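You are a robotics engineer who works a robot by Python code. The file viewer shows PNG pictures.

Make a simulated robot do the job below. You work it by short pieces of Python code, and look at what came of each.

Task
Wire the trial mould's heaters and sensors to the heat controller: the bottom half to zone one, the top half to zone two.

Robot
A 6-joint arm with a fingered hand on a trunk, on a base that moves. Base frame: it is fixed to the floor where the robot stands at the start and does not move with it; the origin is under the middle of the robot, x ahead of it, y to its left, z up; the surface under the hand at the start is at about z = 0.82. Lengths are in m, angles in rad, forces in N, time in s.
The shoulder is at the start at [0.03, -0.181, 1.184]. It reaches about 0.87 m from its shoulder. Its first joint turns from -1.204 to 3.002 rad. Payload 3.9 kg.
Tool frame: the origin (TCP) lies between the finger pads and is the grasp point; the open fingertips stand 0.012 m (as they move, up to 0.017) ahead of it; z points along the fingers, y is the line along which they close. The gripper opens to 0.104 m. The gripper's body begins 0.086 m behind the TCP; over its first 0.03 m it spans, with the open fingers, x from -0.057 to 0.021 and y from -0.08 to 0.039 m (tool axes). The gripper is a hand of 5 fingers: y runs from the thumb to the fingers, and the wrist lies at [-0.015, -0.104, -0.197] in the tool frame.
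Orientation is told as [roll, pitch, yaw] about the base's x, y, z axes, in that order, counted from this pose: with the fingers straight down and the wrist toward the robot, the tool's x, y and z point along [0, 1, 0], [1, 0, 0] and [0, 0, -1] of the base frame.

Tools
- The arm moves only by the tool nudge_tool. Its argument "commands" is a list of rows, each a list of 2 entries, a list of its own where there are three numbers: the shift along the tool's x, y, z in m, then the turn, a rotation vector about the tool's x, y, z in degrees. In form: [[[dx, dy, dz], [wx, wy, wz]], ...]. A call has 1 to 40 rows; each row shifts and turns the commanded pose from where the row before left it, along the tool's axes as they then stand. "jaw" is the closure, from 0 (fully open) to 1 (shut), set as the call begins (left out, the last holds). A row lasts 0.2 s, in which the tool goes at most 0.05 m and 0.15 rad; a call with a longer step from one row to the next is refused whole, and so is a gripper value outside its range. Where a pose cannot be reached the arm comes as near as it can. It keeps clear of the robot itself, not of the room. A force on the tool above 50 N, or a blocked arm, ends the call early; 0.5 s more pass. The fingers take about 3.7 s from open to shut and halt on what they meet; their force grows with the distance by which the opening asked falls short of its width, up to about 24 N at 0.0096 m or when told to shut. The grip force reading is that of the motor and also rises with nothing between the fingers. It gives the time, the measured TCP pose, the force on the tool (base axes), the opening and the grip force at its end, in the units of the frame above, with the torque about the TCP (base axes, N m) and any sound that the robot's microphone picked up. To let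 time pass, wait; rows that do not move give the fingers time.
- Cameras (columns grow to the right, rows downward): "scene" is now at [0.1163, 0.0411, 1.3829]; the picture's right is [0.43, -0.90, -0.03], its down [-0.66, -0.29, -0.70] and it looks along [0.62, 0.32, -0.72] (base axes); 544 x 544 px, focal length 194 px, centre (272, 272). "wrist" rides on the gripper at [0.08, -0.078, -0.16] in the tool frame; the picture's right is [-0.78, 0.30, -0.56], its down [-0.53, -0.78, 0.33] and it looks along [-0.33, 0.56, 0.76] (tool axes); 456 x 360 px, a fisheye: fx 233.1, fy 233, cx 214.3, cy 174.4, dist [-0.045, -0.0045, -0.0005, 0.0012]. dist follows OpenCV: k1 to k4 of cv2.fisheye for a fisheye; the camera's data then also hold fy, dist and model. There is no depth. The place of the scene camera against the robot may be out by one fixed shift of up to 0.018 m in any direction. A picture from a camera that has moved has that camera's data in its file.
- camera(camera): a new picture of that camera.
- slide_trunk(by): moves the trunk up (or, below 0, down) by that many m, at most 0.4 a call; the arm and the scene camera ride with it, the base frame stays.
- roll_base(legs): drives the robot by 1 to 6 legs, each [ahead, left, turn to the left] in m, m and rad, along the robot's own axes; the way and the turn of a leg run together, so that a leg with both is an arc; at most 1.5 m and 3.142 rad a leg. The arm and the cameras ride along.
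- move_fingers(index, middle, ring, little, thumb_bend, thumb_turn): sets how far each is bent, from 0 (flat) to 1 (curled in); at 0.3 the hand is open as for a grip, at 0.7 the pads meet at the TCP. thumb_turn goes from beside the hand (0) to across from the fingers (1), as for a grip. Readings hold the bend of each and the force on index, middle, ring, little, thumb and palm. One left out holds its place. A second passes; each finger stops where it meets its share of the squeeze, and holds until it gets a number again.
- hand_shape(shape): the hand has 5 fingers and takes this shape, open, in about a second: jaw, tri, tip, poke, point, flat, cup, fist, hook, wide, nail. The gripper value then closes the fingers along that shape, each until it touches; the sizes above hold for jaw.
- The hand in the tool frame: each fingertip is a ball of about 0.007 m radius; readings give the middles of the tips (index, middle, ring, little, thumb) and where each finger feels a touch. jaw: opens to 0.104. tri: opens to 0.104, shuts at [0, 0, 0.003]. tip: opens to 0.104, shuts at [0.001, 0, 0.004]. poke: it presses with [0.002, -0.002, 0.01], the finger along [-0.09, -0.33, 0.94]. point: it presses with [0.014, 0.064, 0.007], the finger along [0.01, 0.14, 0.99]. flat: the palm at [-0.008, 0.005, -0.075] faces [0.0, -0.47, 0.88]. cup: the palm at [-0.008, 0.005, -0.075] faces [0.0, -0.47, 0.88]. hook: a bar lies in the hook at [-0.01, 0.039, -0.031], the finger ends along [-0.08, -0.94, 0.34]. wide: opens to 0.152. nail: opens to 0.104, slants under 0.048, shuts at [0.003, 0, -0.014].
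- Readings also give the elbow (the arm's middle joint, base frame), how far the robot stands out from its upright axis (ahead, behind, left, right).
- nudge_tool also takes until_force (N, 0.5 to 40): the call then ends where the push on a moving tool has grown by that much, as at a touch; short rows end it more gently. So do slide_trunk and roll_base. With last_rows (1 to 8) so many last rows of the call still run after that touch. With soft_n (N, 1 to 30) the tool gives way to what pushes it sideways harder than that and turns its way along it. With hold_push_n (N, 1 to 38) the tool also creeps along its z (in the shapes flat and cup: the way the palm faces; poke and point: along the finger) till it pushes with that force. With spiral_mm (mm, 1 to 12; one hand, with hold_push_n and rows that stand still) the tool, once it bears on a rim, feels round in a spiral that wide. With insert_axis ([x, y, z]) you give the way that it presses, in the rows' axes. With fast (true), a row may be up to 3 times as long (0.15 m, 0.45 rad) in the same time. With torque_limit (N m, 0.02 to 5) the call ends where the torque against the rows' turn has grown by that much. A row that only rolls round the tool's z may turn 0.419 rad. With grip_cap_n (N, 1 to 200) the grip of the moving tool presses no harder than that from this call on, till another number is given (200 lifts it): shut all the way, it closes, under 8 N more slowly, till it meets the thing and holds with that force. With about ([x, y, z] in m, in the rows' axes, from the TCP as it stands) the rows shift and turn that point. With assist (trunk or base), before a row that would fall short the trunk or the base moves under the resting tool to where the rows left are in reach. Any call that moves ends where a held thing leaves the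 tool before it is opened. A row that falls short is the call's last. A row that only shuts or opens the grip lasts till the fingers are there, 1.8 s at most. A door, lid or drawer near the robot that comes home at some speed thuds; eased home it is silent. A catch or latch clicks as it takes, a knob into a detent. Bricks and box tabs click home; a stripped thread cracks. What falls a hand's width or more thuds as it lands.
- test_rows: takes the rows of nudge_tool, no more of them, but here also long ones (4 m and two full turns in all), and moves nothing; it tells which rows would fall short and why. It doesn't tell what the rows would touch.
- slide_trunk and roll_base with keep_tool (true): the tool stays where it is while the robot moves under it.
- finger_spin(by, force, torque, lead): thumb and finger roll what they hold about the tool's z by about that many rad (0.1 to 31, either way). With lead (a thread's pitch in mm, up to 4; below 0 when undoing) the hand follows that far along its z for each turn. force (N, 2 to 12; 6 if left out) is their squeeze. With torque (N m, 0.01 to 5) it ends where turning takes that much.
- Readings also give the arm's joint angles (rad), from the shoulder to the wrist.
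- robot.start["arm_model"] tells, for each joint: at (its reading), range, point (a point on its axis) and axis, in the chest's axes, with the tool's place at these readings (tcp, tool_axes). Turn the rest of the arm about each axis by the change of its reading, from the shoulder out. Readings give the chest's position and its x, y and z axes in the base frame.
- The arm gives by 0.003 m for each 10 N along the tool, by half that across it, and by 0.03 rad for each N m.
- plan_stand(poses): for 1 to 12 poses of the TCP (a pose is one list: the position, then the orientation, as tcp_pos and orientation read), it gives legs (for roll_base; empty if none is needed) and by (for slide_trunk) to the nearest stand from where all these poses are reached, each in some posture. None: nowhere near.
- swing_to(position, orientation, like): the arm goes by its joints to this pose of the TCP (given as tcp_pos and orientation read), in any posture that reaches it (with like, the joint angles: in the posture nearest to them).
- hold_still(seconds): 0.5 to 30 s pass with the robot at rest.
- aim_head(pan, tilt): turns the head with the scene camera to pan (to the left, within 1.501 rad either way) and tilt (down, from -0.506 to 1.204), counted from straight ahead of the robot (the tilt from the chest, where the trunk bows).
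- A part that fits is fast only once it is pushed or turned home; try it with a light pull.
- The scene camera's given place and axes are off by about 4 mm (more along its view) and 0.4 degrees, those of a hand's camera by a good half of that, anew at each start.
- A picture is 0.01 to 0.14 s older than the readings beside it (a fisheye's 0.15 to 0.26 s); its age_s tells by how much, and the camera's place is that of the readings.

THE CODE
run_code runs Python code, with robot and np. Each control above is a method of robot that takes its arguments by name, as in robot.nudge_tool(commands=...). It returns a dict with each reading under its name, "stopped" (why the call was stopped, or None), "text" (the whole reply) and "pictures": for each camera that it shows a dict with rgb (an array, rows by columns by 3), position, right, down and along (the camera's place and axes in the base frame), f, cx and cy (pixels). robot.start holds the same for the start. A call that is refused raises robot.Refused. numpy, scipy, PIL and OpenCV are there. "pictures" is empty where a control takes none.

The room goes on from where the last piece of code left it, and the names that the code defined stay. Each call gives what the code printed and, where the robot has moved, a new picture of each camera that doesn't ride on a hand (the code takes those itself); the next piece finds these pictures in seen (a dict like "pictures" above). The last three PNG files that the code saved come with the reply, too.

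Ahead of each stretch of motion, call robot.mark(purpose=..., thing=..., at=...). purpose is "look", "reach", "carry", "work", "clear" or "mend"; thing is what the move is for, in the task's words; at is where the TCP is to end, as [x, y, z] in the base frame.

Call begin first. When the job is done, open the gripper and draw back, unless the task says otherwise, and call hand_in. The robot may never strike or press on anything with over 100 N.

Request:
begin()

```text
The code runs in /workdir/runs/start0.
t: 0.0
tcp_pos: [0.6107, 0.0009, 1.329]
orientation: [-0.001, 0.001, 0.0]
force: [-1.0, 0.4, 0.2]
ft_torque: [-0.02, 0.05, 0.01]
gripper_width: 0.1036
grip_force: 0.0
shape: jaw
bend: [0.3, 0.3, 0.3, 0.3, 0.3, 0.97]
finger forces: [0.0, 0.0, 0.0, 0.0, 0.0, 0.1]
fingertips: [[0.006, 0.0583, 0.0032], [-0.0106, 0.0587, 0.0044], [-0.0286, 0.0584, -0.0002], [-0.0434, 0.0567, -0.019], [-0.0003, -0.0588, 0.0021]]
joint angles: [1.878, -0.412, 0.0, 0.764, -0.173, -1.948, 0.316]
elbow: [0.319, -0.0488, 1.2836]
trunk travel left (down, up): [-0.291, 0.166]
robot x, y, heading: [-0.0008, 0.0004, 0.003]
stands out: [0.687, 0.284, 0.284, 0.284]
chest position: [-0.0072, -0.0012, 1.1861]
chest axes: [[0.9971, 0.0001, -0.0761], [0.0, 1.0, 0.0007], [0.0761, -0.0007, 0.9971]]
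head pan, tilt: [0.443, 0.73]
at 0 s; pictures: scene
```

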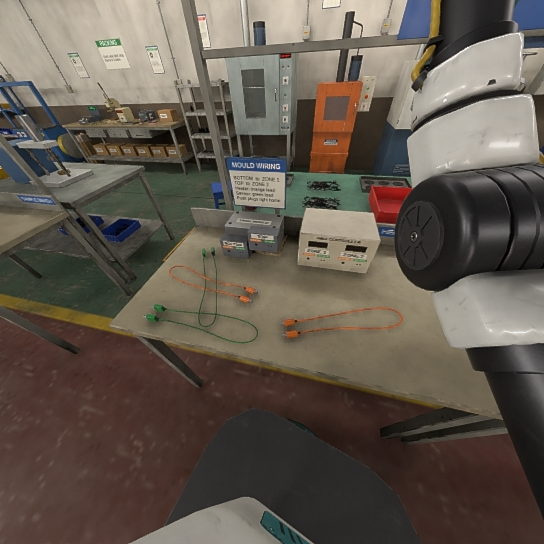

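```python
from PIL import Image
import cv2
print(robot.start.keys())
print(robot.start['arm_model'])
s=robot.camera(camera='scene'); w=robot.camera(camera='wrist')
print(s['text'])
S=s['pictures']['scene']; W=w['pictures']['wrist']
print({k:v for k,v in S.items() if k!='rgb'})
print({k:v for k,v in W.items() if k!='rgb'})
def crop(P,box,k,name):
    im=Image.fromarray(P['rgb']).crop(box)
    im=im.resize((int(im.width*k),int(im.height*k)),Image.BICUBIC); im.save(name)
crop(S,(190,145,400,295),6,'a.png')
crop(S,(130,230,420,360),5,'b.png')
crop(W,(0,0,456,360),2.5,'c.png')
```

```text
dict_keys(['stopped', 'text', 't', 'tcp_pos', 'orientation', 'force', 'ft_torque', 'gripper_width', 'grip_force', 'shape', 'bend', 'finger forces', 'fingertips', 'joint angles', 'elbow', 'trunk travel left (down, up)', 'robot x, y, heading', 'stands out', 'chest position', 'chest axes', 'head pan, tilt', 'pictures', 'arm_model'])
{'at': [1.87797, -0.4112, 0.0, 0.76463, -0.17349, -1.94779, 0.31556], 'range': [[-1.15192, 2.96706], [-0.40143, 2.56563], [0.0, 0.0], [0.03491, 2.51327], [-2.86234, 2.86234], [-2.00713, 2.00713], [-3.00197, 3.00197]], 'point': [[0.0373, -0.1107, 0.001], [0.0373, -0.1804, 0.0011], [0.124, -0.1407, 0.0287], [0.3172, -0.0481, 0.1218], [0.3825, -0.0118, 0.1905], [0.4832, -0.0109, 0.3805], [0.5196, -0.011, 0.3393]], 'axis': [[-0.0001, -1.0, 0.0007], [0.3045, -0.0007, -0.9525], [0.0, 0.0, 0.0], [0.3806, -0.9166, 0.1224], [0.4194, 0.289, 0.8606], [0.2326, -0.9505, 0.2059], [0.6615, -0.0006, -0.7499]], 'slides': [False, False, False, False, False, False, False], 'tcp': [0.6026, 0.0039, 0.1919], 'tool_axes': [[0.0001, 1.0, -0.0006], [0.997, -0.0001, 0.077], [0.077, -0.0006, -0.997]]}
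taken
{'position': array([0.1163, 0.0411, 1.3829]), 'right': array([ 0.4282, -0.9031, -0.0333]), 'down': array([-0.6566, -0.2855, -0.6981]), 'along': array([ 0.6209,  0.3208, -0.7152]), 'f': 193.7, 'cx': 272.0, 'cy': 272.0, 'age_s': 0.048}
{'position': array([0.5315, 0.0834, 1.4889]), 'right': array([ 0.2967, -0.7769,  0.5553]), 'down': array([-0.7773, -0.5343, -0.3323]), 'along': array([ 0.5549, -0.333 , -0.7624]), 'f': 233.1, 'cx': 214.3, 'cy': 174.4, 'fy': 233.0, 'dist': array([-0.045 , -0.0045, -0.0005,  0.0012]), 'model': 'fisheye', 'age_s': 0.177}
at 0 s; pictures: a.png, b.png, c.png
```

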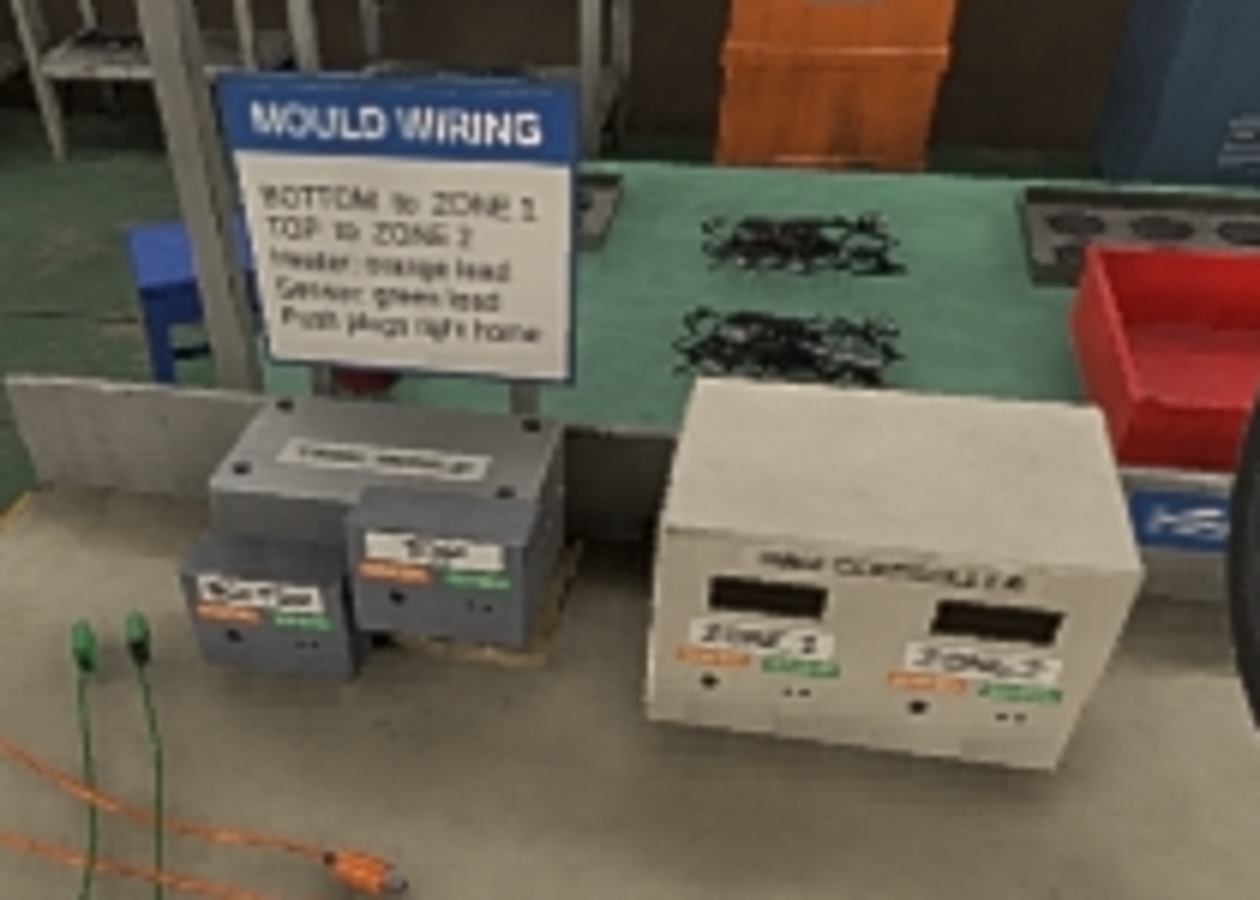

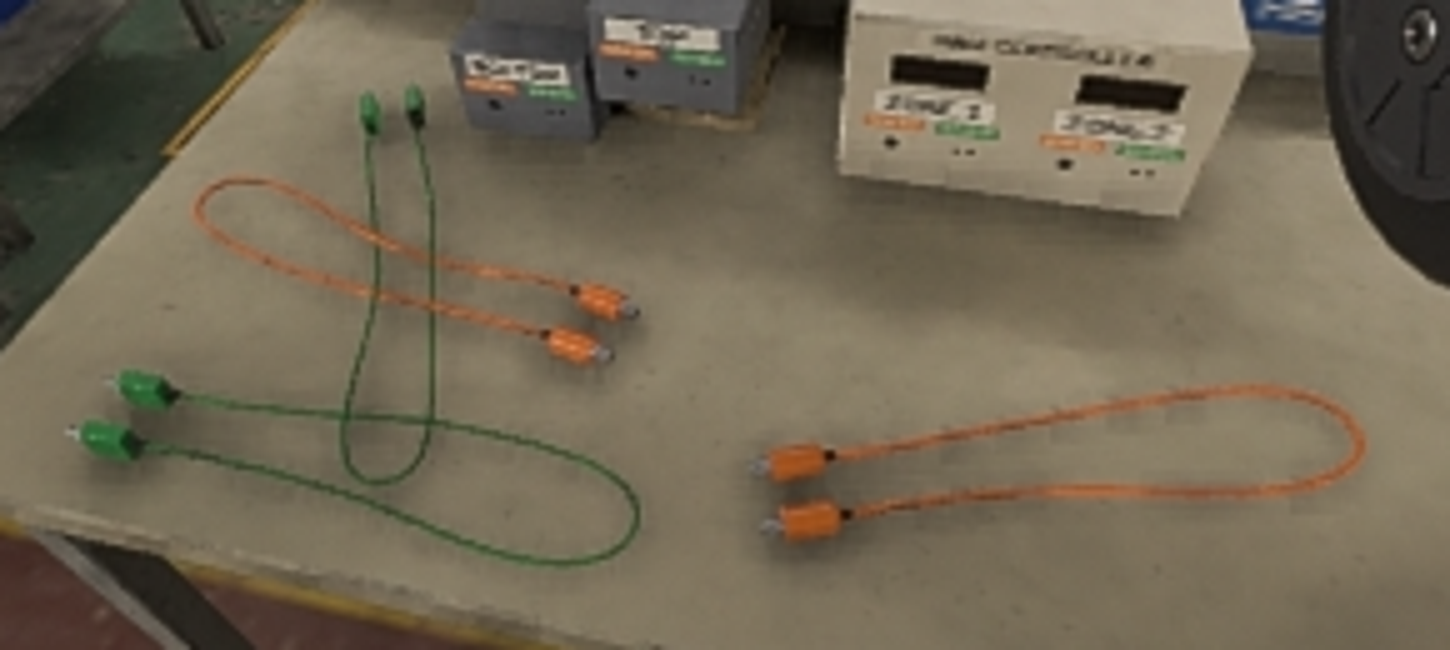

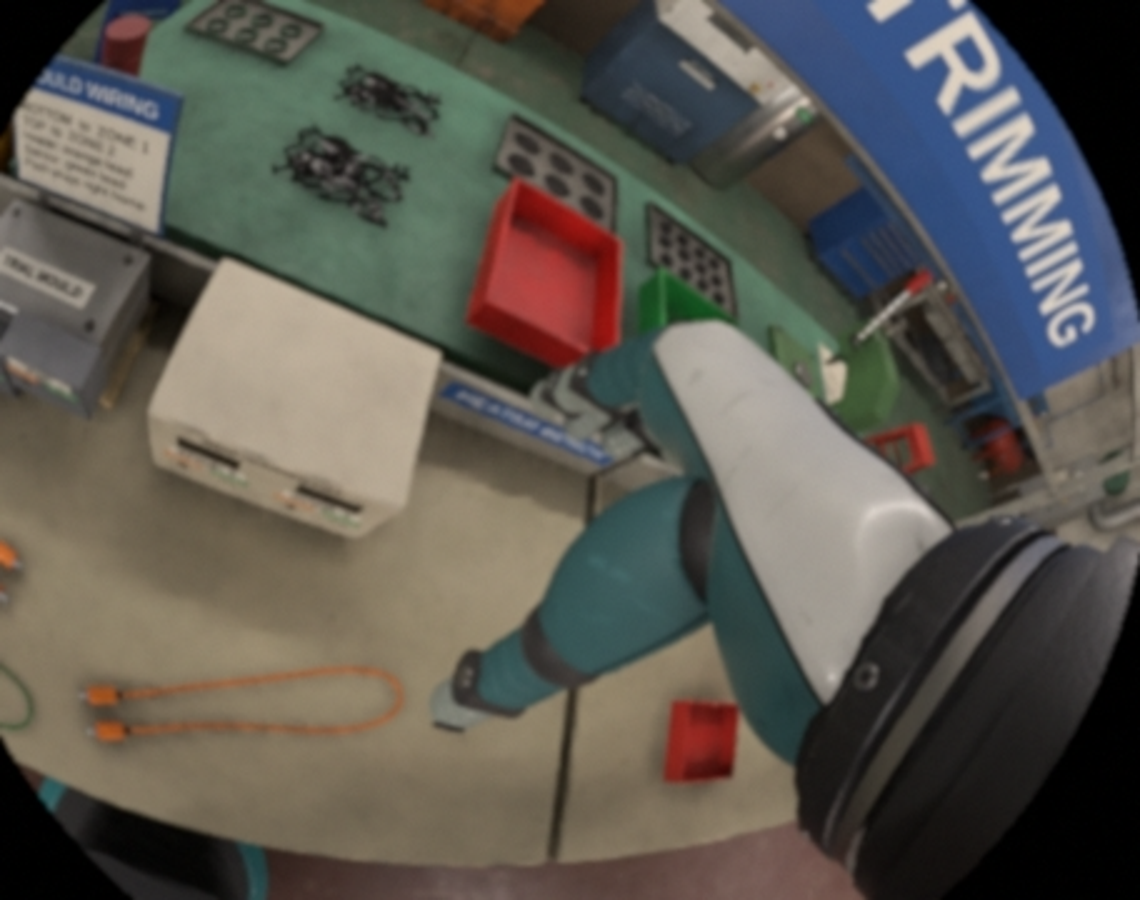

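```python
from scipy.spatial.transform import Rotation as Rot
from scipy.optimize import least_squares
np.set_printoptions(precision=4,suppress=True,linewidth=150)
def axes(P):
    M=np.array([P['right'],P['down'],P['along']]).T
    u,_,vt=np.linalg.svd(M); return u@vt
def ray(P,u,v):
    if P.get('model')=='fisheye':
        x=(u-P['cx'])/P['f']; y=(v-P['cy'])/P['fy']; rd=np.hypot(x,y); th=rd; k=P['dist']
        for _ in range(20):
            th=rd/(1+k[0]*th**2+k[1]*th**4+k[2]*th**6+k[3]*th**8)
        d=np.array([x/rd*np.sin(th),y/rd*np.sin(th),np.cos(th)])
    else:
        d=np.array([(u-P['cx'])/P['f'],(v-P['cy'])/P['f'],1.]); d/=np.linalg.norm(d)
    return axes(P)@d
def proj(P,X):
    d=axes(P).T@(np.asarray(X)-P['position'])
    if P.get('model')=='fisheye':
        r=np.hypot(d[0],d[1]); th=np.arctan2(r,d[2]); k=P['dist']
        rd=th*(1+k[0]*th**2+k[1]*th**4+k[2]*th**6+k[3]*th**8)
        return np.array([P['cx']+P['f']*rd*d[0]/r,P['cy']+P['fy']*rd*d[1]/r])
    return np.array([P['cx']+P['f']*d[0]/d[2],P['cy']+P['f']*d[1]/d[2]])
def onz(P,u,v,z):
    d=ray(P,u,v); return P['position']+d*(z-P['position'][2])/d[2]
def tri(obs):
    A=np.zeros((3,3)); b=np.zeros(3)
    for P,u,v in obs:
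        d=ray(P,u,v); M=np.eye(3)-np.outer(d,d); A+=M; b+=M@P['position']
    X=np.linalg.solve(A,b)
    return X,[np.round(proj(P,X)-[u,v],1) for P,u,v in obs]
def avgpic(cam,n=6):
    Ps=[robot.camera(camera=cam)['pictures'][cam] for _ in range(n)]
    P=dict(Ps[-1]); P['rgb']=np.clip(np.mean([p['rgb'].astype(float) for p in Ps],0)+.5,0,255).astype(np.uint8); return P
S0=avgpic('scene'); W0=avgpic('wrist')
A=lambda x,y:(S0,190+x/6,145+y/6)
B=lambda x,y:(S0,130+x/5,230+y/5)
C=lambda x,y:(W0,x/2.5,y/2.5)
print('plug o1',tri([B(797,461),C(102,696)]))
print('plug o2',tri([B(810,520),C(111,732)]))
print('ctl top front left',tri([A(661,527),C(151,412)]))
print('ctl top front right',tri([A(1142,570),C(405,505)]))
print('ctl top back left',tri([A(697,378),C(224,258)]))
print('ctl top back right',tri([A(1099,406),C(441,353)]))
print('ctl bot front right',tri([A(1054,770),C(355,537)]))
print('ctl bot front left',tri([A(645,718),C(157,466)]))
print('mould top fr',tri([A(529,527),C(85,380)]))
print('mould screw',tri([A(506,493),C(90,326)]))
print('mould screw',tri([A(531,426),C(128,259)]))
for n,p in dict(o1a=(797,461),o1b=(810,520),o2a=(602,300),o2b=(572,345),g1a=(145,389),g1b=(108,440),g2a=(371,112),g2b=(415,105),o1end=(1360,440),o2end=(198,205),g1end=(638,520),g2end=(380,483)).items():
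    print(n,onz(*B(*p),0.83))
for p in [(111,323),(194,227),(490,415),(300,368)]: print(onz(S0,*p,0.82))
crop(S0,(210,205,385,280),8,'a.png')
crop(S0,(135,235,310,345),8,'b.png')
print(robot.camera(camera='scene'))
```

```text
plug o1 (array([0.4173, 0.1474, 0.8293]), [array([-1.3, -0.5]), array([1.4, 0.7])])
plug o2 (array([0.3843, 0.1247, 0.8274]), [array([-1. , -0.4]), array([1. , 0.5])])
ctl top front left (array([0.6838, 0.2156, 0.9806]), [array([-0.7, -0.2]), array([0.9, 0.6])])
ctl top front right (array([ 0.7472, -0.0426,  0.9788]), [array([-1.9, -0. ]), array([2.1, 1. ])])
ctl top back left (array([0.8607, 0.255 , 0.9842]), [array([-1.2, -0.4]), array([1.5, 1.1])])
ctl top back right (array([ 0.9209, -0.0021,  0.9826]), [array([-1.6, -0. ]), array([1.8, 0.9])])
ctl bot front right (array([ 0.7424, -0.0415,  0.8218]), [array([-2. , -0.3]), array([2.1, 1. ])])
ctl bot front left (array([0.6811, 0.2138, 0.8254]), [array([-0.4, -0.1]), array([0.4, 0.3])])
mould top fr (array([0.6727, 0.2974, 0.9665]), [array([-0.6, -0.3]), array([0.8, 0.6])])
mould screw (array([0.7244, 0.3384, 0.9508]), [array([-0.8, -0.4]), array([1. , 0.7])])
mould screw (array([0.811 , 0.3592, 0.9508]), [array([-0.8, -0.4]), array([1. , 0.8])])
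o1a [0.4171 0.143  0.83  ]
o1b [0.3833 0.121  0.83  ]
o2a [0.481  0.3224 0.83  ]
o2b [0.4369 0.3215 0.83  ]
g1a [0.2837 0.5739 0.83  ]
g1b [0.2441 0.5645 0.83  ]
g2a [0.5858 0.6227 0.83  ]
g2b [0.6097 0.5918 0.83  ]
o1end [ 0.5768 -0.175   0.83  ]
o2end [0.4334 0.6782 0.83  ]
g1end [0.3401 0.2162 0.83  ]
g2end [0.2943 0.3775 0.83  ]
[0.1758 0.6847 0.82  ]
[0.7433 0.8243 0.82  ]
[ 0.3907 -0.3612  0.82  ]
[0.305  0.0668 0.82  ]
{'stopped': None, 'text': 'taken', 'taken': '', 'pictures': {'scene': {'position': array([0.1163, 0.0411, 1.3829]), 'right': array([ 0.4282, -0.9031, -0.0333]), 'down': array([-0.6566, -0.2855, -0.6981]), 'along': array([ 0.6209,  0.3208, -0.7152]), 'f': 193.7, 'cx': 272.0, 'cy': 272.0, 'age_s': 0.048, 'rgb': array([[[160, 153, 137],
        [156, 150, 134],
        [158, 152, 136],
        ...,
        [ 64,  86, 130],
        [ 64,  85, 130],
        [ 64,  85, 130]],

       [[167, 160, 144],
        [163, 156, 141],
        [162, 155, 140],
        ...,
        [ 63,  86, 130],
        [ 64,  87, 131],
        [ 64,  86, 130]],

       [[170, 163, 147],
        [168, 160, 146],
        [167, 159, 145],
        ...,
        [ 63,  86, 130],
        [ 63,  86, 130],
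        [ 64,  88, 131]],

       ...,

       [[100,  80,  71],
        [100,  80,  70],
        [103,  82,  73],
        ...,
        [ 69,  49,  43],
        [ 70,  50,  44],
        [ 69,  50,  44]],

       [[ 99,  79,  70],
        [101,  80,  71],
        [102,  81,  73],
        ...,
        [ 68,  48,  42],
        [ 69,  50,  44],
        [ 70,  51,  45]],

       [[ 96,  76,  68],
        [ 98,  77,  69],
        [ 97,  75,  68],
        ...,
        [ 68,  47,  42],
        [ 69,  49,  44],
        [ 70,  51,  45]]], shape=(544, 544, 3), dtype=uint8)}}}
at 0 s; pictures: a.png, b.png
```

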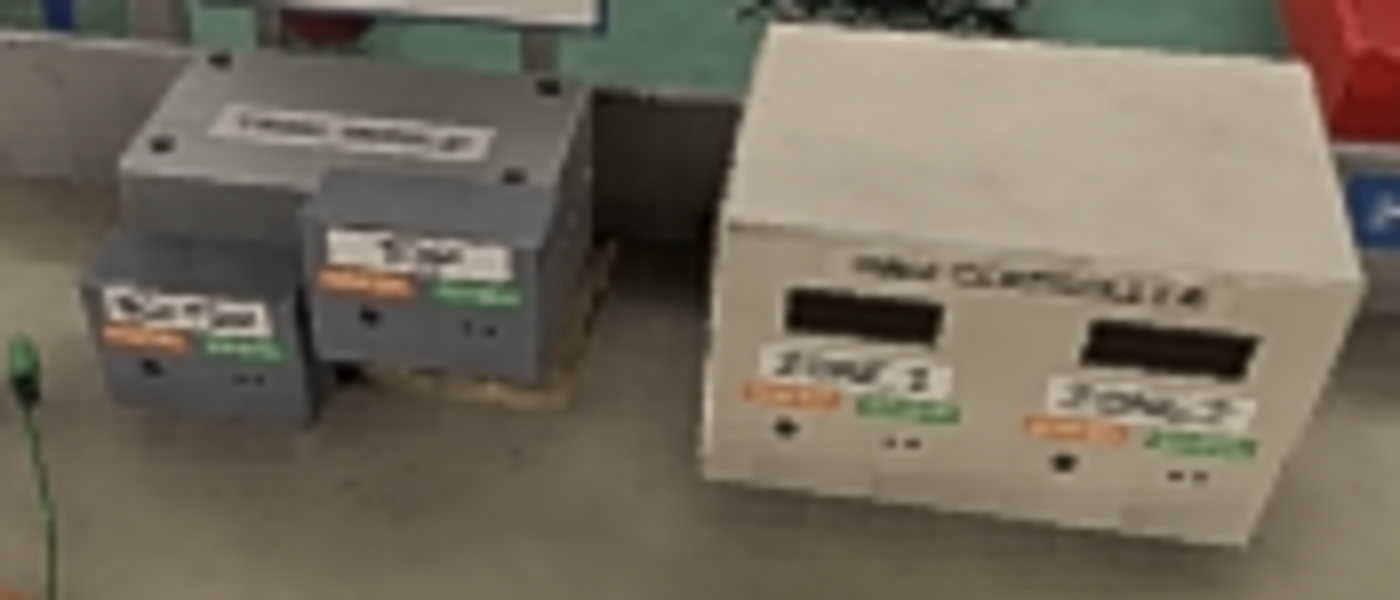

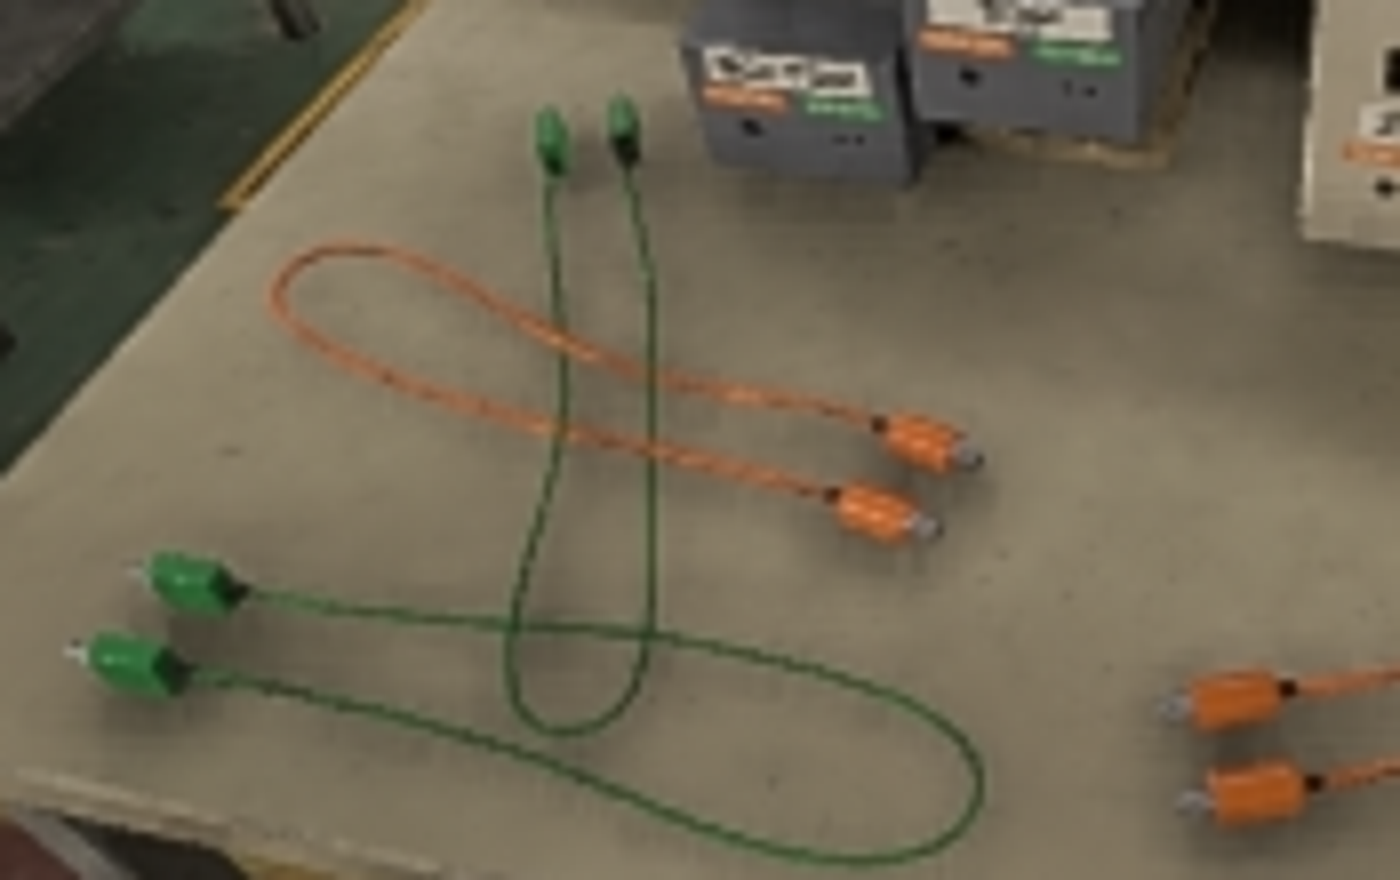

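```python
AM=robot.start['arm_model']
q_at=np.array(AM['at']); rng=np.array(AM['range']); pts=np.array(AM['point']); axs=np.array(AM['axis'])
J=[0,1,3,4,5,6]
for i in J: axs[i]/=np.linalg.norm(axs[i])
def orth(M):
    u,_,vt=np.linalg.svd(M); return u@vt
Rt0=orth(np.array(AM['tool_axes']).T); pt0=np.array(AM['tcp'])
def rod(a,t):
    K=np.array([[0,-a[2],a[1]],[a[2],0,-a[0]],[-a[1],a[0],0]]); return np.eye(3)+np.sin(t)*K+(1-np.cos(t))*K@K
def fk(q,full=False):
    R=np.eye(3); t=np.zeros(3); P=[]; Ax=[]
    for i in J:
        P.append(R@pts[i]+t); Ax.append(R@axs[i])
        Ri=rod(axs[i],q[i]-q_at[i]); t=t+R@(pts[i]-Ri@pts[i]); R=R@Ri
    if full: return R@pt0+t,R@Rt0,np.array(P),np.array(Ax)
    return R@pt0+t,R@Rt0
R00=np.array([[0,1,0],[1,0,0],[0,0,-1.]]).T
def o2R(o): return Rot.from_euler('xyz',o).as_matrix()@R00
def R2o(R): return Rot.from_matrix(R@R00.T).as_euler('xyz')
def ik(p,R,q0,it=60):
    q=np.array(q0,float)
    for _ in range(it):
        pp,RR,P,Ax=fk(q,True)
        e=np.r_[p-pp,0.3*Rot.from_matrix(R@RR.T).as_rotvec()]
        if np.linalg.norm(e)<2e-4: break
        Jm=np.vstack([np.cross(Ax,pp-P).T,0.3*Ax.T])
        dq=Jm.T@np.linalg.solve(Jm@Jm.T+1e-4*np.eye(6),e)
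        m=np.abs(dq).max()
        if m>0.4: dq*=0.4/m
        q[J]+=dq; q=np.clip(q,rng[:,0],rng[:,1])
    return q,np.linalg.norm(e)
def margin(q): return np.minimum(q-rng[:,0],rng[:,1]-q)[J].min()
st=robot.start
cp0=np.array(st['chest position']); cR0=orth(np.array(st['chest axes']).T)
p,R=fk(np.array(st['joint angles'])); print(cp0+cR0@p, R2o(cR0@R))
def Rz(a): return rod([0,0,1],a)
def chest(bx,by,bh,dz): return np.array([bx,by,dz])+Rz(bh)@cp0, Rz(bh)@cR0
def gripR(dirdeg,tilt,opt='A'):
    # plug axis horizontal in direction dir; tilt: fingers lean toward plug tip
    d=np.array([np.cos(np.radians(dirdeg)),np.sin(np.radians(dirdeg)),0]); up=np.array([0,0,1.]); t=np.radians(tilt)
    z=-up*np.cos(t)+d*np.sin(t); x=d*np.cos(t)+up*np.sin(t)
    if opt=='B': x=-x
    return np.array([x,np.cross(z,x),z]).T
rs=np.random.RandomState(0)
seeds=[q_at]+[rng[:,0]+rs.rand(7)*(rng[:,1]-rng[:,0]) for _ in range(14)]
def allik(p,R,ch):
    cp,cR=ch; out=[]
    for s in seeds:
        q,e=ik(cR.T@(np.array(p)-cp),cR.T@R,s)
        if e<1e-3 and not any(np.abs(q-o).max()<0.05 for o in out): out.append(q)
    return out
targets=dict(o1=([.40,.13,.833],120),o2=([.46,.32,.833],-90),g1=([.26,.57,.833],110),g2=([.6,.6,.833],40),
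 z2=([.71,0.0,.865],13.5),z1=([.67,.17,.865],13.5),top=([.64,.35,.915],13.5),bot=([.61,.47,.865],13.5))
import time
for b in [(0,0,0,0),(-0.08,0.40,0.2,0),(-0.1,0.5,-0.4,0)]:
    print('base',b)
    for n,(p,d) in targets.items():
        for opt in 'AB':
            sol=allik(p,gripR(d,10 if opt=='A' else 35,opt),chest(*b))
            print(' ',n,opt,[(np.round(q[J],2).tolist(),round(margin(q),2)) for q in sol])
```

```text
[0.6081 0.0032 1.3313] [ 0.0001 -0.      0.0007]
base (0, 0, 0, 0)
  o1 A []
  o1 B []
  o2 A []
  o2 B []
  g1 A []
  g1 B []
  g2 A []
  g2 B []
  z2 A []
  z2 B [([1.09, -0.18, 0.78, 0.63, -1.33, -1.89], np.float64(0.22)), ([1.14, -0.02, 0.4, -2.32, 1.17, 0.93], np.float64(0.37))]
  z1 A []
  z1 B [([1.11, -0.3, 0.42, -2.53, 1.0, 1.13], np.float64(0.1))]
  top A []
  top B []
  bot A []
  bot B []
base (-0.08, 0.4, 0.2, 0)
  o1 A [([-0.58, 1.7, 2.07, 1.17, -0.29, 0.48], np.float64(0.45)), ([-0.13, 1.21, 1.65, -1.55, 0.82, 2.77], np.float64(0.23)), ([-0.25, 1.28, 2.07, 1.23, -0.76, 0.19], np.float64(0.44))]
  o1 B []
  o2 A []
  o2 B [([0.34, -0.26, 1.92, 2.3, 1.48, 2.88], np.float64(0.12))]
  g1 A []
  g1 B []
  g2 A []
  g2 B []
  z2 A []
  z2 B []
  z1 A [([1.17, 0.07, 0.45, -0.61, -1.35, 1.62], np.float64(0.41))]
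  z1 B []
  top A [([1.24, -0.23, 0.45, -0.75, -1.57, 1.78], np.float64(0.17))]
  top B [([0.96, 0.15, 1.18, 0.81, -1.54, -1.71], np.float64(0.47)), ([1.0, 0.29, 0.8, -2.18, 1.39, 1.12], np.float64(0.62))]
  bot A []
  bot B [([0.87, -0.11, 1.18, 0.56, -1.4, -1.68], np.float64(0.29)), ([0.9, 0.07, 0.88, -2.35, 1.25, 1.21], np.float64(0.48))]
base (-0.1, 0.5, -0.4, 0)
  o1 A [([0.83, 0.06, 1.23, 0.65, -1.66, -0.73], np.float64(0.34)), ([0.86, 0.24, 0.91, -2.33, 1.51, 2.15], np.float64(0.5))]
  o1 B []
  o2 A []
  o2 B []
  g1 A []
  g1 B []
  g2 A []
  g2 B []
  z2 A []
  z2 B []
  z1 A []
  z1 B []
  top A []
  top B []
  bot A []
  bot B []
at 0 s; pictures: none, as the robot has not moved
```

```python
def rodb(a,t):
    K=np.array([[0,-a[2],a[1]],[a[2],0,-a[0]],[-a[1],a[0],0]]); return np.eye(3)+np.sin(t)[:,None,None]*K+(1-np.cos(t))[:,None,None]*(K@K)
def fkb(Q):
    N=len(Q); R=np.tile(np.eye(3),(N,1,1)); t=np.zeros((N,3)); P=[];Ax=[]
    for i in J:
        P.append(R@pts[i]+t); Ax.append(R@axs[i]); Ri=rodb(axs[i],Q[:,i]-q_at[i])
        t=t+np.einsum('nij,nj->ni',R,pts[i]-Ri@pts[i]); R=R@Ri
    return R@pt0+t,R@Rt0,np.stack(P,1),np.stack(Ax,1)
def ikb(p,R,Q,it=40):
    Q=Q.copy()
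    for _ in range(it):
        pp,RR,P,Ax=fkb(Q)
        e=np.c_[p-pp,0.3*Rot.from_matrix(R@RR.transpose(0,2,1)).as_rotvec()]
        Jm=np.concatenate([np.cross(Ax,pp[:,None]-P),0.3*Ax],2).transpose(0,2,1)
        dq=np.einsum('nji,nj->ni',Jm,np.linalg.solve(Jm@Jm.transpose(0,2,1)+1e-4*np.eye(6),e[...,None])[...,0])
        m=np.abs(dq).max(1,keepdims=True); dq*=np.minimum(1,0.4/(m+1e-9))
        Q[:,J]+=dq; Q=np.clip(Q,rng[:,0],rng[:,1])
    return Q,np.linalg.norm(e,axis=1)
def marginb(Q): return np.minimum(Q-rng[:,0],rng[:,1]-Q)[:,J].min(1)
sd=np.array([[1.2,0.2,0,1.2,0,-1.5,0],[1.2,0.3,0,1.0,-.6,-1.5,1.7],[1.0,0.3,0,1.2,.7,-1.4,-1.7],[1.0,1.0,0,1.8,1.0,-1.2,-2.6]])
t0=time.time()
yaws=np.arange(-180,180,15)
for dz in (-0.1,-0.25):
    cp,cR=chest(0,0,0,dz)
    print('dz',dz,'yaw -180..165 (tilt 0), wrist-negative branch')
    for x in (0.3,0.42,0.55,0.68):
        row=[]
        for y in (0.3,0.1,-0.1,-0.3,-0.5):
            Rs=np.array([cR.T@o2R([0,0,np.radians(a)]) for a in yaws]); p=cR.T@(np.array([x,y,.835])-cp)
            Q,e=ikb(p,np.repeat(Rs,len(sd),0),np.tile(sd,(len(yaws),1)),30)
            ok=((e<1e-3)&(Q[:,5]<0)&(marginb(Q)>0.03)).reshape(len(yaws),-1).any(1)
            row.append(''.join(('#' if a!=0 else '0') if o else ('.' if a!=0 else ',') for o,a in zip(ok,yaws)))
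        print(x,' | '.join(row))
print(time.time()-t0)
```

```text
dz -0.1 yaw -180..165 (tilt 0), wrist-negative branch
0.3 ............,........... | ............,........... | ............,........... | ............,.......#... | #...........,.......#.##
0.42 ............,........... | ............,........... | ............,........... | ...........#0######..... | ........#...,...##......
0.55 ............,........... | ............,........... | ............,###........ | .......#####0####....... | ...#########0####.......
0.68 ............,........... | ............,........... | .......#####0#####...... | ......######0###........ | ........####0...........
dz -0.25 yaw -180..165 (tilt 0), wrist-negative branch
0.3 ............,........... | ............,........... | ............,........... | ............,......#.... | ............,...........
0.42 ............,........... | ............,........... | ............,........... | ............,#####...... | ............,..##.......
0.55 ............,........... | ............,........... | ............,........... | ............,........... | .......#####0##.........
0.68 ............,........... | ............,........... | ........####0#####...... | .......#####0###........ | ........####,...........
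0.6478722095489502
at 0 s; pictures: none, as the robot has not moved
```

```python
rs=np.random.RandomState(1)
sdA=rng[:,0]+rs.rand(30,7)*(rng[:,1]-rng[:,0])
def mapp(opt,tilt,dz,xs=(0.3,0.42,0.55,0.68,0.8),ys=(0.1,-0.1,-0.3,-0.5,-0.7)):
    cp,cR=chest(0,0,0,dz)
    print(opt,'tilt',tilt,'dz',dz,'plug dir -180..165; y=',ys)
    for x in xs:
        row=[]
        for y in ys:
            Rs=np.array([cR.T@gripR(a,tilt,opt) for a in yaws]); p=cR.T@(np.array([x,y,.84])-cp)
            Q,e=ikb(p,np.repeat(Rs,len(sdA),0),np.tile(sdA,(len(yaws),1)),40)
            g=(e<1e-3)&(marginb(Q)>0.03)
            n=(g&(Q[:,5]<0)).reshape(len(yaws),-1).any(1); pp=(g&(Q[:,5]>0)).reshape(len(yaws),-1).any(1)
            s=''.join('#' if a and b else 'n' if a else 'p' if b else '.' for a,b in zip(n,pp))
            row.append(s[:12]+'|'+s[12:])
        print('%.2f'%x,'  '.join(row))
for dz in (0.1,0,-0.12):
    mapp('A',10,dz); mapp('B',10,dz); mapp('B',40,dz)
mapp('A',25,0)
```

```text
A tilt 10 dz 0.1 plug dir -180..165; y= (0.1, -0.1, -0.3, -0.5, -0.7)
0.30 ............|............  p...........|........####  ##........nn|nnnnn#######  #p.......p##|##......p###  .......n####|#p.p##n.....
0.42 ppp.........|..........pp  pp..........|...p...n####  #p........n#|#nnn##n#####  .........nnn|n##########n  ..........nn|#####.......
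0.55 ............|.........ppp  #........ppp|pppp.nn#####  ........####|##nnn#n####n  ..........#n|nnn#n###....  ............|............
0.68 ............|............  ............|..##nnn##...  ............|.##nnn#n....  ............|............  ............|............
0.80 ............|............  ............|............  ............|............  ............|............  ............|............
B tilt 10 dz 0.1 plug dir -180..165; y= (0.1, -0.1, -0.3, -0.5, -0.7)
0.30 ............|............  .........pp#|#pp.........  nnnnnnn#####|####........  ####.......#|###p.......#  n########...|.........nn#
0.42 ............|.ppp........  .........###|##p.........  n##nnn#n####|##p.........  nnn###n#####|##n....n..nn  nn#####n....|............
0.55 ...........p|ppp.........  pppppp.nn###|####.......p  #n##nnn#####|##n.......p#  #nnnnn####..|............  ............|............
0.68 ............|............  ....p#nnn##.|............  ....nnn##n..|............  ............|............  ............|............
0.80 ............|............  ............|............  ............|............  ............|............  ............|............
B tilt 40 dz 0.1 plug dir -180..165; y= (0.1, -0.1, -0.3, -0.5, -0.7)
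0.30 ............|...pp.......  ..........pp|####p.......  .n##nnnnnnn#|p####.......  .nnnnnnn....|p##p........  nnnnnnnn.p#.|............
0.42 ............|.ppppp......  ........p.p#|####p.......  .n##nnnnn###|####........  ####nnnn####|##n.........  ..pnnn####..|............
0.55 ............|ppp##.......  ...p...pp.##|#####.......  ..###n#nn###|###n........  ...##nn#####|............  ............|............
0.68 ...........p|p...........  ......p##n##|##..........  .....pnnn###|n...........  .......##...|............  ............|............
0.80 ............|............  ............|............  ............|............  ............|............  ............|............
A tilt 10 dz 0 plug dir -180..165; y= (0.1, -0.1, -0.3, -0.5, -0.7)
0.30 ............|............  ............|.......p.ppp  ##ppp......n|nn.........#  #pp#######p.|...........#  .......###..|......pn....
0.42 p...........|...........p  ............|....p...##pp  pp.........n|nnn#########  ........ppp#|###....####p  .........nn#|######......
0.55 p...........|..........pp  ppp.........|..pp..nn####  p.........nn|##nn##n#####  .........##n|n########...  ............|.nn.........
0.68 ............|........p...  ............|.###nnn###..  ............|##nnnn##n...  ............|.nnnn.......  ............|............
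0.80 ............|............  ............|............  ............|............  ............|............  ............|............
B tilt 10 dz 0 plug dir -180..165; y= (0.1, -0.1, -0.3, -0.5, -0.7)
0.30 ............|............  ..........pp|pp..........  .nnnn.p.....|.p##pppp....  #...........|..##ppp#####  p........#n.|........nn##
0.42 ............|............  ......p..p#p|pp..........  .nnnn##n####|##ppp.......  #####p...p##|#p........pp  nn######n...|...........n
0.55 ............|pppp........  .pppp...n###|#pp.........  n##nnnn#####|#pp.........  #nnn#######n|...........#  ............|............
0.68 ..........p.|............  ...###nnn###|............  ..nnnnn####.|............  ....nnn.....|............  ............|............
0.80 ............|............  ............|............  ............|............  ............|............  ............|............
B tilt 40 dz 0 plug dir -180..165; y= (0.1, -0.1, -0.3, -0.5, -0.7)
0.30 ............|............  ............|p#p##.......  ..nn........|....##ppp...  #####.......|...p......n#  n##p.......#|...........#
0.42 ............|..pp........  ..........pp|####........  ..nnn#nnn###|####........  .nnnnn##....|###.........  ..nn#######.|............
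0.55 ............|pppp##......  ........p.p#|####p.......  .n##n##nn###|###p........  ..##nnn#####|#...........  ....nn###...|............
0.68 ............|p#n.........  .....p.ppn##|###.........  ....pn#nn###|#n..........  .....nnn###.|............  ............|............
0.80 ............|............  ............|............  ............|............  ............|............  ............|............
A tilt 10 dz -0.12 plug dir -180..165; y= (0.1, -0.1, -0.3, -0.5, -0.7)
0.30 ............|............  ............|.........np.  ##pppp......|............  p########p..|............  .....n###...|.......pn...
0.42 ............|............  ............|.......p.p..  ppp.........|...pp#p.####  pp..pppppp##|#p......p##p  ........n###|#p..p##.....
0.55 pp..........|..........pp  ............|...pp.nn#ppp  ............|nnnn######p.  ..........nn|n########n..  ............|nn#n........
0.68 ............|.........p..  ............|pp.#nnn###n.  ...........#|##nnnnn##...  ............|pnnnn#......  ............|............
0.80 ............|............  ............|............  ............|............  ............|............  ............|............
B tilt 10 dz -0.12 plug dir -180..165; y= (0.1, -0.1, -0.3, -0.5, -0.7)
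0.30 ............|............  ...........p|............  ............|...#pppp....  ............|...p##pp###p  ..........#.|.......n###.
0.42 ............|............  ..........pp|............  ....n###np##|##ppp.......  ####.......#|#pppppppppp#  ####..p##...|..........##
0.55 ............|ppppp.......  ......p..#pp|p...........  ..nnnnn#####|p...........  nnn#########|..........nn  ...n##......|............
0.68 ...........p|............  ..pppnnnn###|#...........  .pnnnnn####n|............  ...nnn##....|............  ............|............
0.80 ............|............  ............|............  ............|............  ............|............  ............|............
B tilt 40 dz -0.12 plug dir -180..165; y= (0.1, -0.1, -0.3, -0.5, -0.7)
0.30 ............|............  ............|..pppp......  ............|.....#ppp...  ###p........|....p#######  ##..........|n..........#
0.42 ............|............  ..........pp|p###........  ...nnnnn....|..##ppp.....  ...n##......|.p#p........  .n###.....#n|............
0.55 ............|.pppp.......  ........p.p#|###p........  ..nn###n####|###p........  .#nnnnn#####|##..........  ....nn####..|............
0.68 ............|pp#.........  ......ppp.n#|###.........  ....n##nn###|##..........  .....#nn###n|............  ............|............
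0.80 ............|............  ........#n##|............  ........n#n.|............  ............|............  ............|............
A tilt 25 dz 0 plug dir -180..165; y= (0.1, -0.1, -0.3, -0.5, -0.7)
0.30 ............|............  ............|......pp.#pp  #pp......nnn|n.........##  ...n####p##.|.........##n  .......##...|.....#......
0.42 ............|.........ppp  ............|...p.p#nn#p.  ..........nn|nnn########.  .........n##|#p....####..  .......#nn##|##p##.......
0.55 ............|........ppp#  n...........|..p..##n####  .........nn#|#nn###n####.  ........##nn|n######n....  ..........pn|n#n.........
0.68 ............|............  ...........p|pp#nnnn##...  ..........p#|#nnn#n#n....  ...........p|nn##n.......  ............|............
0.80 ............|............  ............|............  ............|............  ............|............  ............|............
at 0 s; pictures: none, as the robot has not moved
```

```python
TH=np.radians(13.5); nv=np.array([np.cos(TH),np.sin(TH),0]); lv=np.array([-np.sin(TH),np.cos(TH),0]); up=np.array([0,0,1.])
def nl(p): return np.array([p@nv,p@lv,p[2]])
def W_(n,l,z): return n*nv+l*lv+z*up
B8=lambda x,y:(S0,135+x/8,235+y/8)
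A8=lambda x,y:(S0,210+x/8,205+y/8)
plugs={}
for n,(a,b) in dict(o2a=((880,426),(982,460)),o2b=((833,495),(940,529)),o1a=((1288,688),(1160,706)),o1b=((1313,784),(1178,802)),g1a=((240,592),(133,573)),g1b=((185,675),(66,652)),g2a=((553,178),(551,112)),g2b=((627,165),(622,100))).items():
    pa=onz(*B8(*a),.83); pb=onz(*B8(*b),.83); d=pb-pa
    plugs[n]=((pa+pb)/2,np.degrees(np.arctan2(d[1],d[0])))
    print(n,plugs[n],nl(plugs[n][0]),np.linalg.norm(d))
def onplane(P,u,v,nrm,d0):
    d=ray(P,u,v); return P['position']+d*(d0-P['position']@nrm)/(d@nrm)
print('ctl corners',nl(onz(*A8(700,478),.82)),nl(onz(*A8(1245,546),.82)))
print('bot corners',nl(onz(*A8(113,402),.83)),nl(onz(*A8(312,425),.83)))
for n,p in dict(z1h=(786,427),z1s=(901,442),z2h=(1063,462),z2s=(1187,476)).items(): print(n,nl(onplane(*A8(*p),nv,.715)))
for n,p in dict(bh=(152,367),bs=(250,379),th=(370,316),ts=(479,329)).items(): print(n,nl(onplane(*A8(*p),nv,.725)))
for p in [(111,323),(194,227),(490,415),(300,368)]: print(nl(onz(S0,*p,0.82)))
def stand(n,l,hdeg,dz): 
    p=W_(n,l,0); return chest(p[0],p[1],np.radians(hdeg),dz)
def standmap(p,R,dz,n=0.0,ls=np.arange(-.3,1.01,.05),hs=range(-45,106,15)):
    print('dz',dz,'l from',ls[0],'step .05')
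    for h in hs:
        PP=[];RR=[]
        for l in ls:
            cp,cR=stand(n,l,h,dz); PP.append(cR.T@(p-cp)); RR.append(cR.T@R)
        Q,e=ikb(np.repeat(PP,len(sdA),0),np.repeat(RR,len(sdA),0),np.tile(sdA,(len(ls),1)),40)
        g=(e<1e-3)&(marginb(Q)>0.05)
        a=(g&(Q[:,5]<0)).reshape(len(ls),-1).any(1); b=(g&(Q[:,5]>0)).reshape(len(ls),-1).any(1)
        s=''.join('#' if x and y else 'n' if x else 'p' if y else '.' for x,y in zip(a,b))
        print('%4d'%h,s[:6]+'|'+s[6:16]+'|'+s[16:])
for dz in (0.08,-0.05):
    print('o2a A'); standmap(plugs['o2a'][0],gripR(plugs['o2a'][1],10),dz)
    print('bh A'); standmap(W_(.70,.33,.865),gripR(13.5,10),dz)
```

```text
o2a (array([0.4809, 0.3185, 0.83  ]), np.float64(-88.2867598429551)) [0.542  0.1974 0.83  ] 0.05297214443903489
o2b (array([0.4389, 0.3172, 0.83  ]), np.float64(-86.39480024001317)) [0.5008 0.206  0.83  ] 0.053081853929492606
o1a (array([0.4156, 0.1471, 0.83  ]), np.float64(123.1551904382243)) [0.4384 0.046  0.83  ] 0.05163082747338071
o1b (array([0.3813, 0.1244, 0.83  ]), np.float64(122.45337590944213)) [0.3998 0.032  0.83  ] 0.0518535269312971
g1a (array([0.2827, 0.5763, 0.83  ]), np.float64(103.43688212887338)) [0.4094 0.4944 0.83  ] 0.0526415259411476
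g1b (array([0.243 , 0.5677, 0.83  ]), np.float64(103.21826782600873)) [0.3688 0.4953 0.83  ] 0.056732689855957336
g2a (array([0.582 , 0.6207, 0.83  ]), np.float64(40.31666918089727)) [0.7108 0.4677 0.83  ] 0.059895174837436525
g2b (array([0.6071, 0.5894, 0.83  ]), np.float64(40.125781485344945)) [0.728  0.4314 0.83  ] 0.05983760997072087
ctl corners [0.7169 0.0476 0.82  ] [ 0.7144 -0.2217  0.82  ]
bot corners [0.7117 0.3715 0.83  ] [0.712 0.257 0.83 ]
z1h [0.715  0.0072 0.8635]
z1s [ 0.715  -0.0492  0.8621]
z2h [ 0.715  -0.1263  0.8609]
z2s [ 0.715  -0.1835  0.8608]
bh [0.725  0.3502 0.847 ]
bs [0.725  0.2939 0.8463]
th [0.725  0.2216 0.8981]
ts [0.725  0.1647 0.897 ]
[0.3308 0.6247 0.82  ]
[0.9152 0.628  0.82  ]
[ 0.2955 -0.4424  0.82  ]
[ 0.3122 -0.0062  0.82  ]
o2a A
dz 0.08 l from -0.3 step .05
 -45 ......|..........|...........
 -30 ......|..........|...........
 -15 ......|..........|...........
   0 ......|..........|...........
  15 ......|..........|...........
  30 ......|..........|...........
  45 ......|..n.......|..p........
  60 ......|........##|###........
  75 .....p|...###p...|..p........
  90 ....pp|###.......|...........
 105 ...###|p.........|np.........
bh A
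dz 0.08 l from -0.3 step .05
 -45 ......|..........|...........
 -30 ......|..........|...........
 -15 ......|..........|...........
   0 ......|..........|...........
  15 ......|..........|...........
  30 ......|........p#|###nnn.....
  45 ......|......###n|nnnnnnnn...
  60 ......|....##nnnn|n###ppp#...
  75 ......|...nn..p##|.......p...
  90 ......|..n.p#p...|...........
 105 ......|.n#p......|.....n.....
o2a A
dz -0.05 l from -0.3 step .05
 -45 ......|..........|...........
 -30 ......|..........|...........
 -15 ......|..........|...........
   0 ......|..........|...........
  15 ......|..........|...........
  30 ......|..........|...........
  45 ......|......ppp#|###........
  60 ......|...ppp##..|....p......
  75 ......|ppp#......|...........
  90 .....p|#.........|...n.......
 105 ...#p.|..........|..n........
bh A
dz -0.05 l from -0.3 step .05
 -45 ......|..........|...........
 -30 ......|..........|...........
 -15 ......|..........|...........
   0 ......|..........|...........
  15 ......|.........p|######.....
  30 ......|.......###|###nnnnn...
  45 ......|.....nn...|.#######n..
  60 ......|...n...p##|##.........
  75 ......|....p#pp..|...........
  90 ......|..#pp.....|.......n...
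 105 ......|.pp.......|.....##....
at 0 s; pictures: none, as the robot has not moved
```

```python
socks=dict(z1h=W_(.715,.007,.862),z1s=W_(.715,-.049,.862),z2h=W_(.715,-.126,.862),z2s=W_(.715,-.1835,.862),bh=W_(.712,.343,.86),bs=W_(.712,.287,.86),th=W_(.712,.217,.91),ts=W_(.712,.161,.91))
TG={k:(p,gripR(d,10)) for k,(p,d) in plugs.items()}
TG.update({k:(p-0.02*nv,gripR(13.5,10)) for k,p in socks.items()})
names=list(TG)
def sols(ch,TGl,sdX=sdA[:20]):
    cp,cR=ch
    PP=[cR.T@(p-cp) for p,R in TGl]; RR=[cR.T@R for p,R in TGl]
    Q,e=ikb(np.repeat(PP,len(sdX),0),np.repeat(RR,len(sdX),0),np.tile(sdX,(len(TGl),1)),40)
    g=(e<1e-3)&(marginb(Q)>0.05); out=[]
    for i in range(len(TGl)):
        o=[]
        for q in Q[i*len(sdX):(i+1)*len(sdX)][g[i*len(sdX):(i+1)*len(sdX)]]:
            if not any(np.abs(q-x).max()<.1 for x in o): o.append(q)
        out.append(o)
    return out
t0=time.time(); RES={}
for dz in (0.08,0,-0.08):
  for h in (0,15,30,45,60,75):
    for l in np.arange(-.1,.81,.1):
        RES[(dz,h,round(l,2))]=sols(stand(0,l,h,dz),[TG[k] for k in names])
print(time.time()-t0)
print(names)
for k,v in RES.items():
    s=''.join(('#' if any(q[5]<0 for q in o) and any(q[5]>0 for q in o) else 'n' if any(q[5]<0 for q in o) else 'p' if o else '.')+(' ' if i%2 else '') for i,o in enumerate(v))
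    if sum(bool(o) for o in v)>=6: print(k[0],k[1],k[2],'\t',s)
```

```text
8.942657232284546
['o2a', 'o2b', 'o1a', 'o1b', 'g1a', 'g1b', 'g2a', 'g2b', 'z1h', 'z1s', 'z2h', 'z2s', 'bh', 'bs', 'th', 'ts']
0.08 30 0.1 	 .. ## .. .. nn nn .. .. 
0.08 30 0.2 	 .. ## .. .. nn nn .. .n 
0.08 30 0.3 	 .. n. .. .. nn n. .. nn 
0.08 30 0.5 	 .. .. .. ## .. .. nn nn 
0.08 30 0.6 	 .. p. #n ## .. .. nn nn 
0.08 30 0.7 	 .. .. #n nn .. .. nn n. 
0.08 45 0.0 	 .. #n .. .. ## nn .. .. 
0.08 45 0.1 	 n. ## .. .. #n nn .. .# 
0.08 45 0.2 	 .. .. .. .. nn nn .. #n 
0.08 45 0.3 	 .. .. .. .. nn nn ## nn 
0.08 45 0.4 	 .. .. .. nn nn n. #n nn 
0.08 45 0.5 	 .. .. n. nn n. .. nn n# 
0.08 45 0.6 	 p. .. nn nn .. .. nn ## 
0.08 45 0.7 	 .p .. .. nn .. .. nn ## 
0.08 60 -0.1 	 .. nn .. .. #n nn .. .. 
0.08 60 0.0 	 .. #n .. .. nn n# .. .# 
0.08 60 0.1 	 .. .. .. .. nn ## .. nn 
0.08 60 0.2 	 .. .. .. .. ## #p p# .. 
0.08 60 0.3 	 .. .. .. nn ## pp nn pp 
0.08 60 0.4 	 ## .. n. nn pp #. nn p# 
0.08 60 0.5 	 #p .. nn nn p# .. n# p. 
0.08 60 0.6 	 #p .. .. nn .. .. ## .. 
0.08 75 0.0 	 .. nn #. .. pp p. .. n. 
0.08 75 0.2 	 ## .. n. .# .. .. n. pp 
0.08 75 0.3 	 p. .. n. nn .. .. .p p. 
0.08 75 0.4 	 .. .. nn nn .. p. ## .. 
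0 15 0.2 	 .. nn .. .. nn nn .. .. 
0 15 0.5 	 .. #. .. p. .. .. nn nn 
0 15 0.6 	 .. ## .. ## .. .. nn nn 
0 15 0.7 	 .. .. ## ## .. .. nn .. 
0 30 0.1 	 .. ## .. .. nn nn .. .. 
0 30 0.2 	 .. #p .. .. nn nn .. nn 
0 30 0.3 	 .. .. .. .. nn nn .n nn 
0 30 0.4 	 .. .. .. pp nn n. nn nn 
0 30 0.5 	 .. .. .. nn n. .. nn nn 
0 30 0.6 	 .. .. #. nn .. .. nn nn 
0 30 0.7 	 .. .. .. nn .. .. nn nn 
0 45 0.0 	 .. ## .. .. nn nn .. .. 
0 45 0.1 	 .. #p .. .. nn ## .. pn 
0 45 0.2 	 .. .. .. .. n# ## .# n. 
0 45 0.3 	 .. .. .. .. ## ## nn .. 
0 45 0.4 	 .p .. .. nn ## #n nn .# 
0 45 0.5 	 .# .. n. nn ## .. n# ## 
0 45 0.6 	 .# .. .. nn .. .. ## ## 
0 45 0.7 	 .. .. .. ## .. .. ## ## 
0 60 0.3 	 p# .. .. nn .. .. .. ## 
0 60 0.4 	 #. .. .. nn .. .p pp #. 
0 75 -0.1 	 p. #. pp .. .p p. .. .n 
0 75 0.2 	 #p .. .. ## .. .. .p p# 
-0.08 15 0.2 	 .. n# .. .. nn nn .. .. 
-0.08 15 0.4 	 .. p. .. .. nn .. .n nn 
-0.08 15 0.6 	 .. #. p. ## .. .. nn nn 
-0.08 15 0.7 	 .. nn #p ## .. .. nn .. 
-0.08 30 0.1 	 .. #p .. .. nn nn .. .. 
-0.08 30 0.2 	 .. .. .. .. nn nn .. nn 
-0.08 30 0.3 	 .. .. .. .. nn #n .n nn 
-0.08 30 0.4 	 .. .. .. nn ## n. nn nn 
-0.08 30 0.5 	 .p .. .. nn nn .. nn nn 
-0.08 30 0.6 	 .# .. p. nn .. .. nn n# 
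-0.08 30 0.7 	 .. #. .. nn .. .. n# #n 
-0.08 45 0.3 	 pp .. .. nn ## ## .. .. 
-0.08 45 0.4 	 p# .. .. nn ## ## .. .# 
-0.08 45 0.5 	 ## .. .. nn ## .. .# ## 
-0.08 45 0.6 	 #p .. .. n# n. .. ## ## 
-0.08 45 0.7 	 .p .. .. ## .. .. ## ## 
-0.08 60 0.3 	 ## .. .. nn .. .. .. ## 
-0.08 75 0.2 	 .. .. .. ## .. .. p# pp
at 0 s; pictures: none, as the robot has not moved
```

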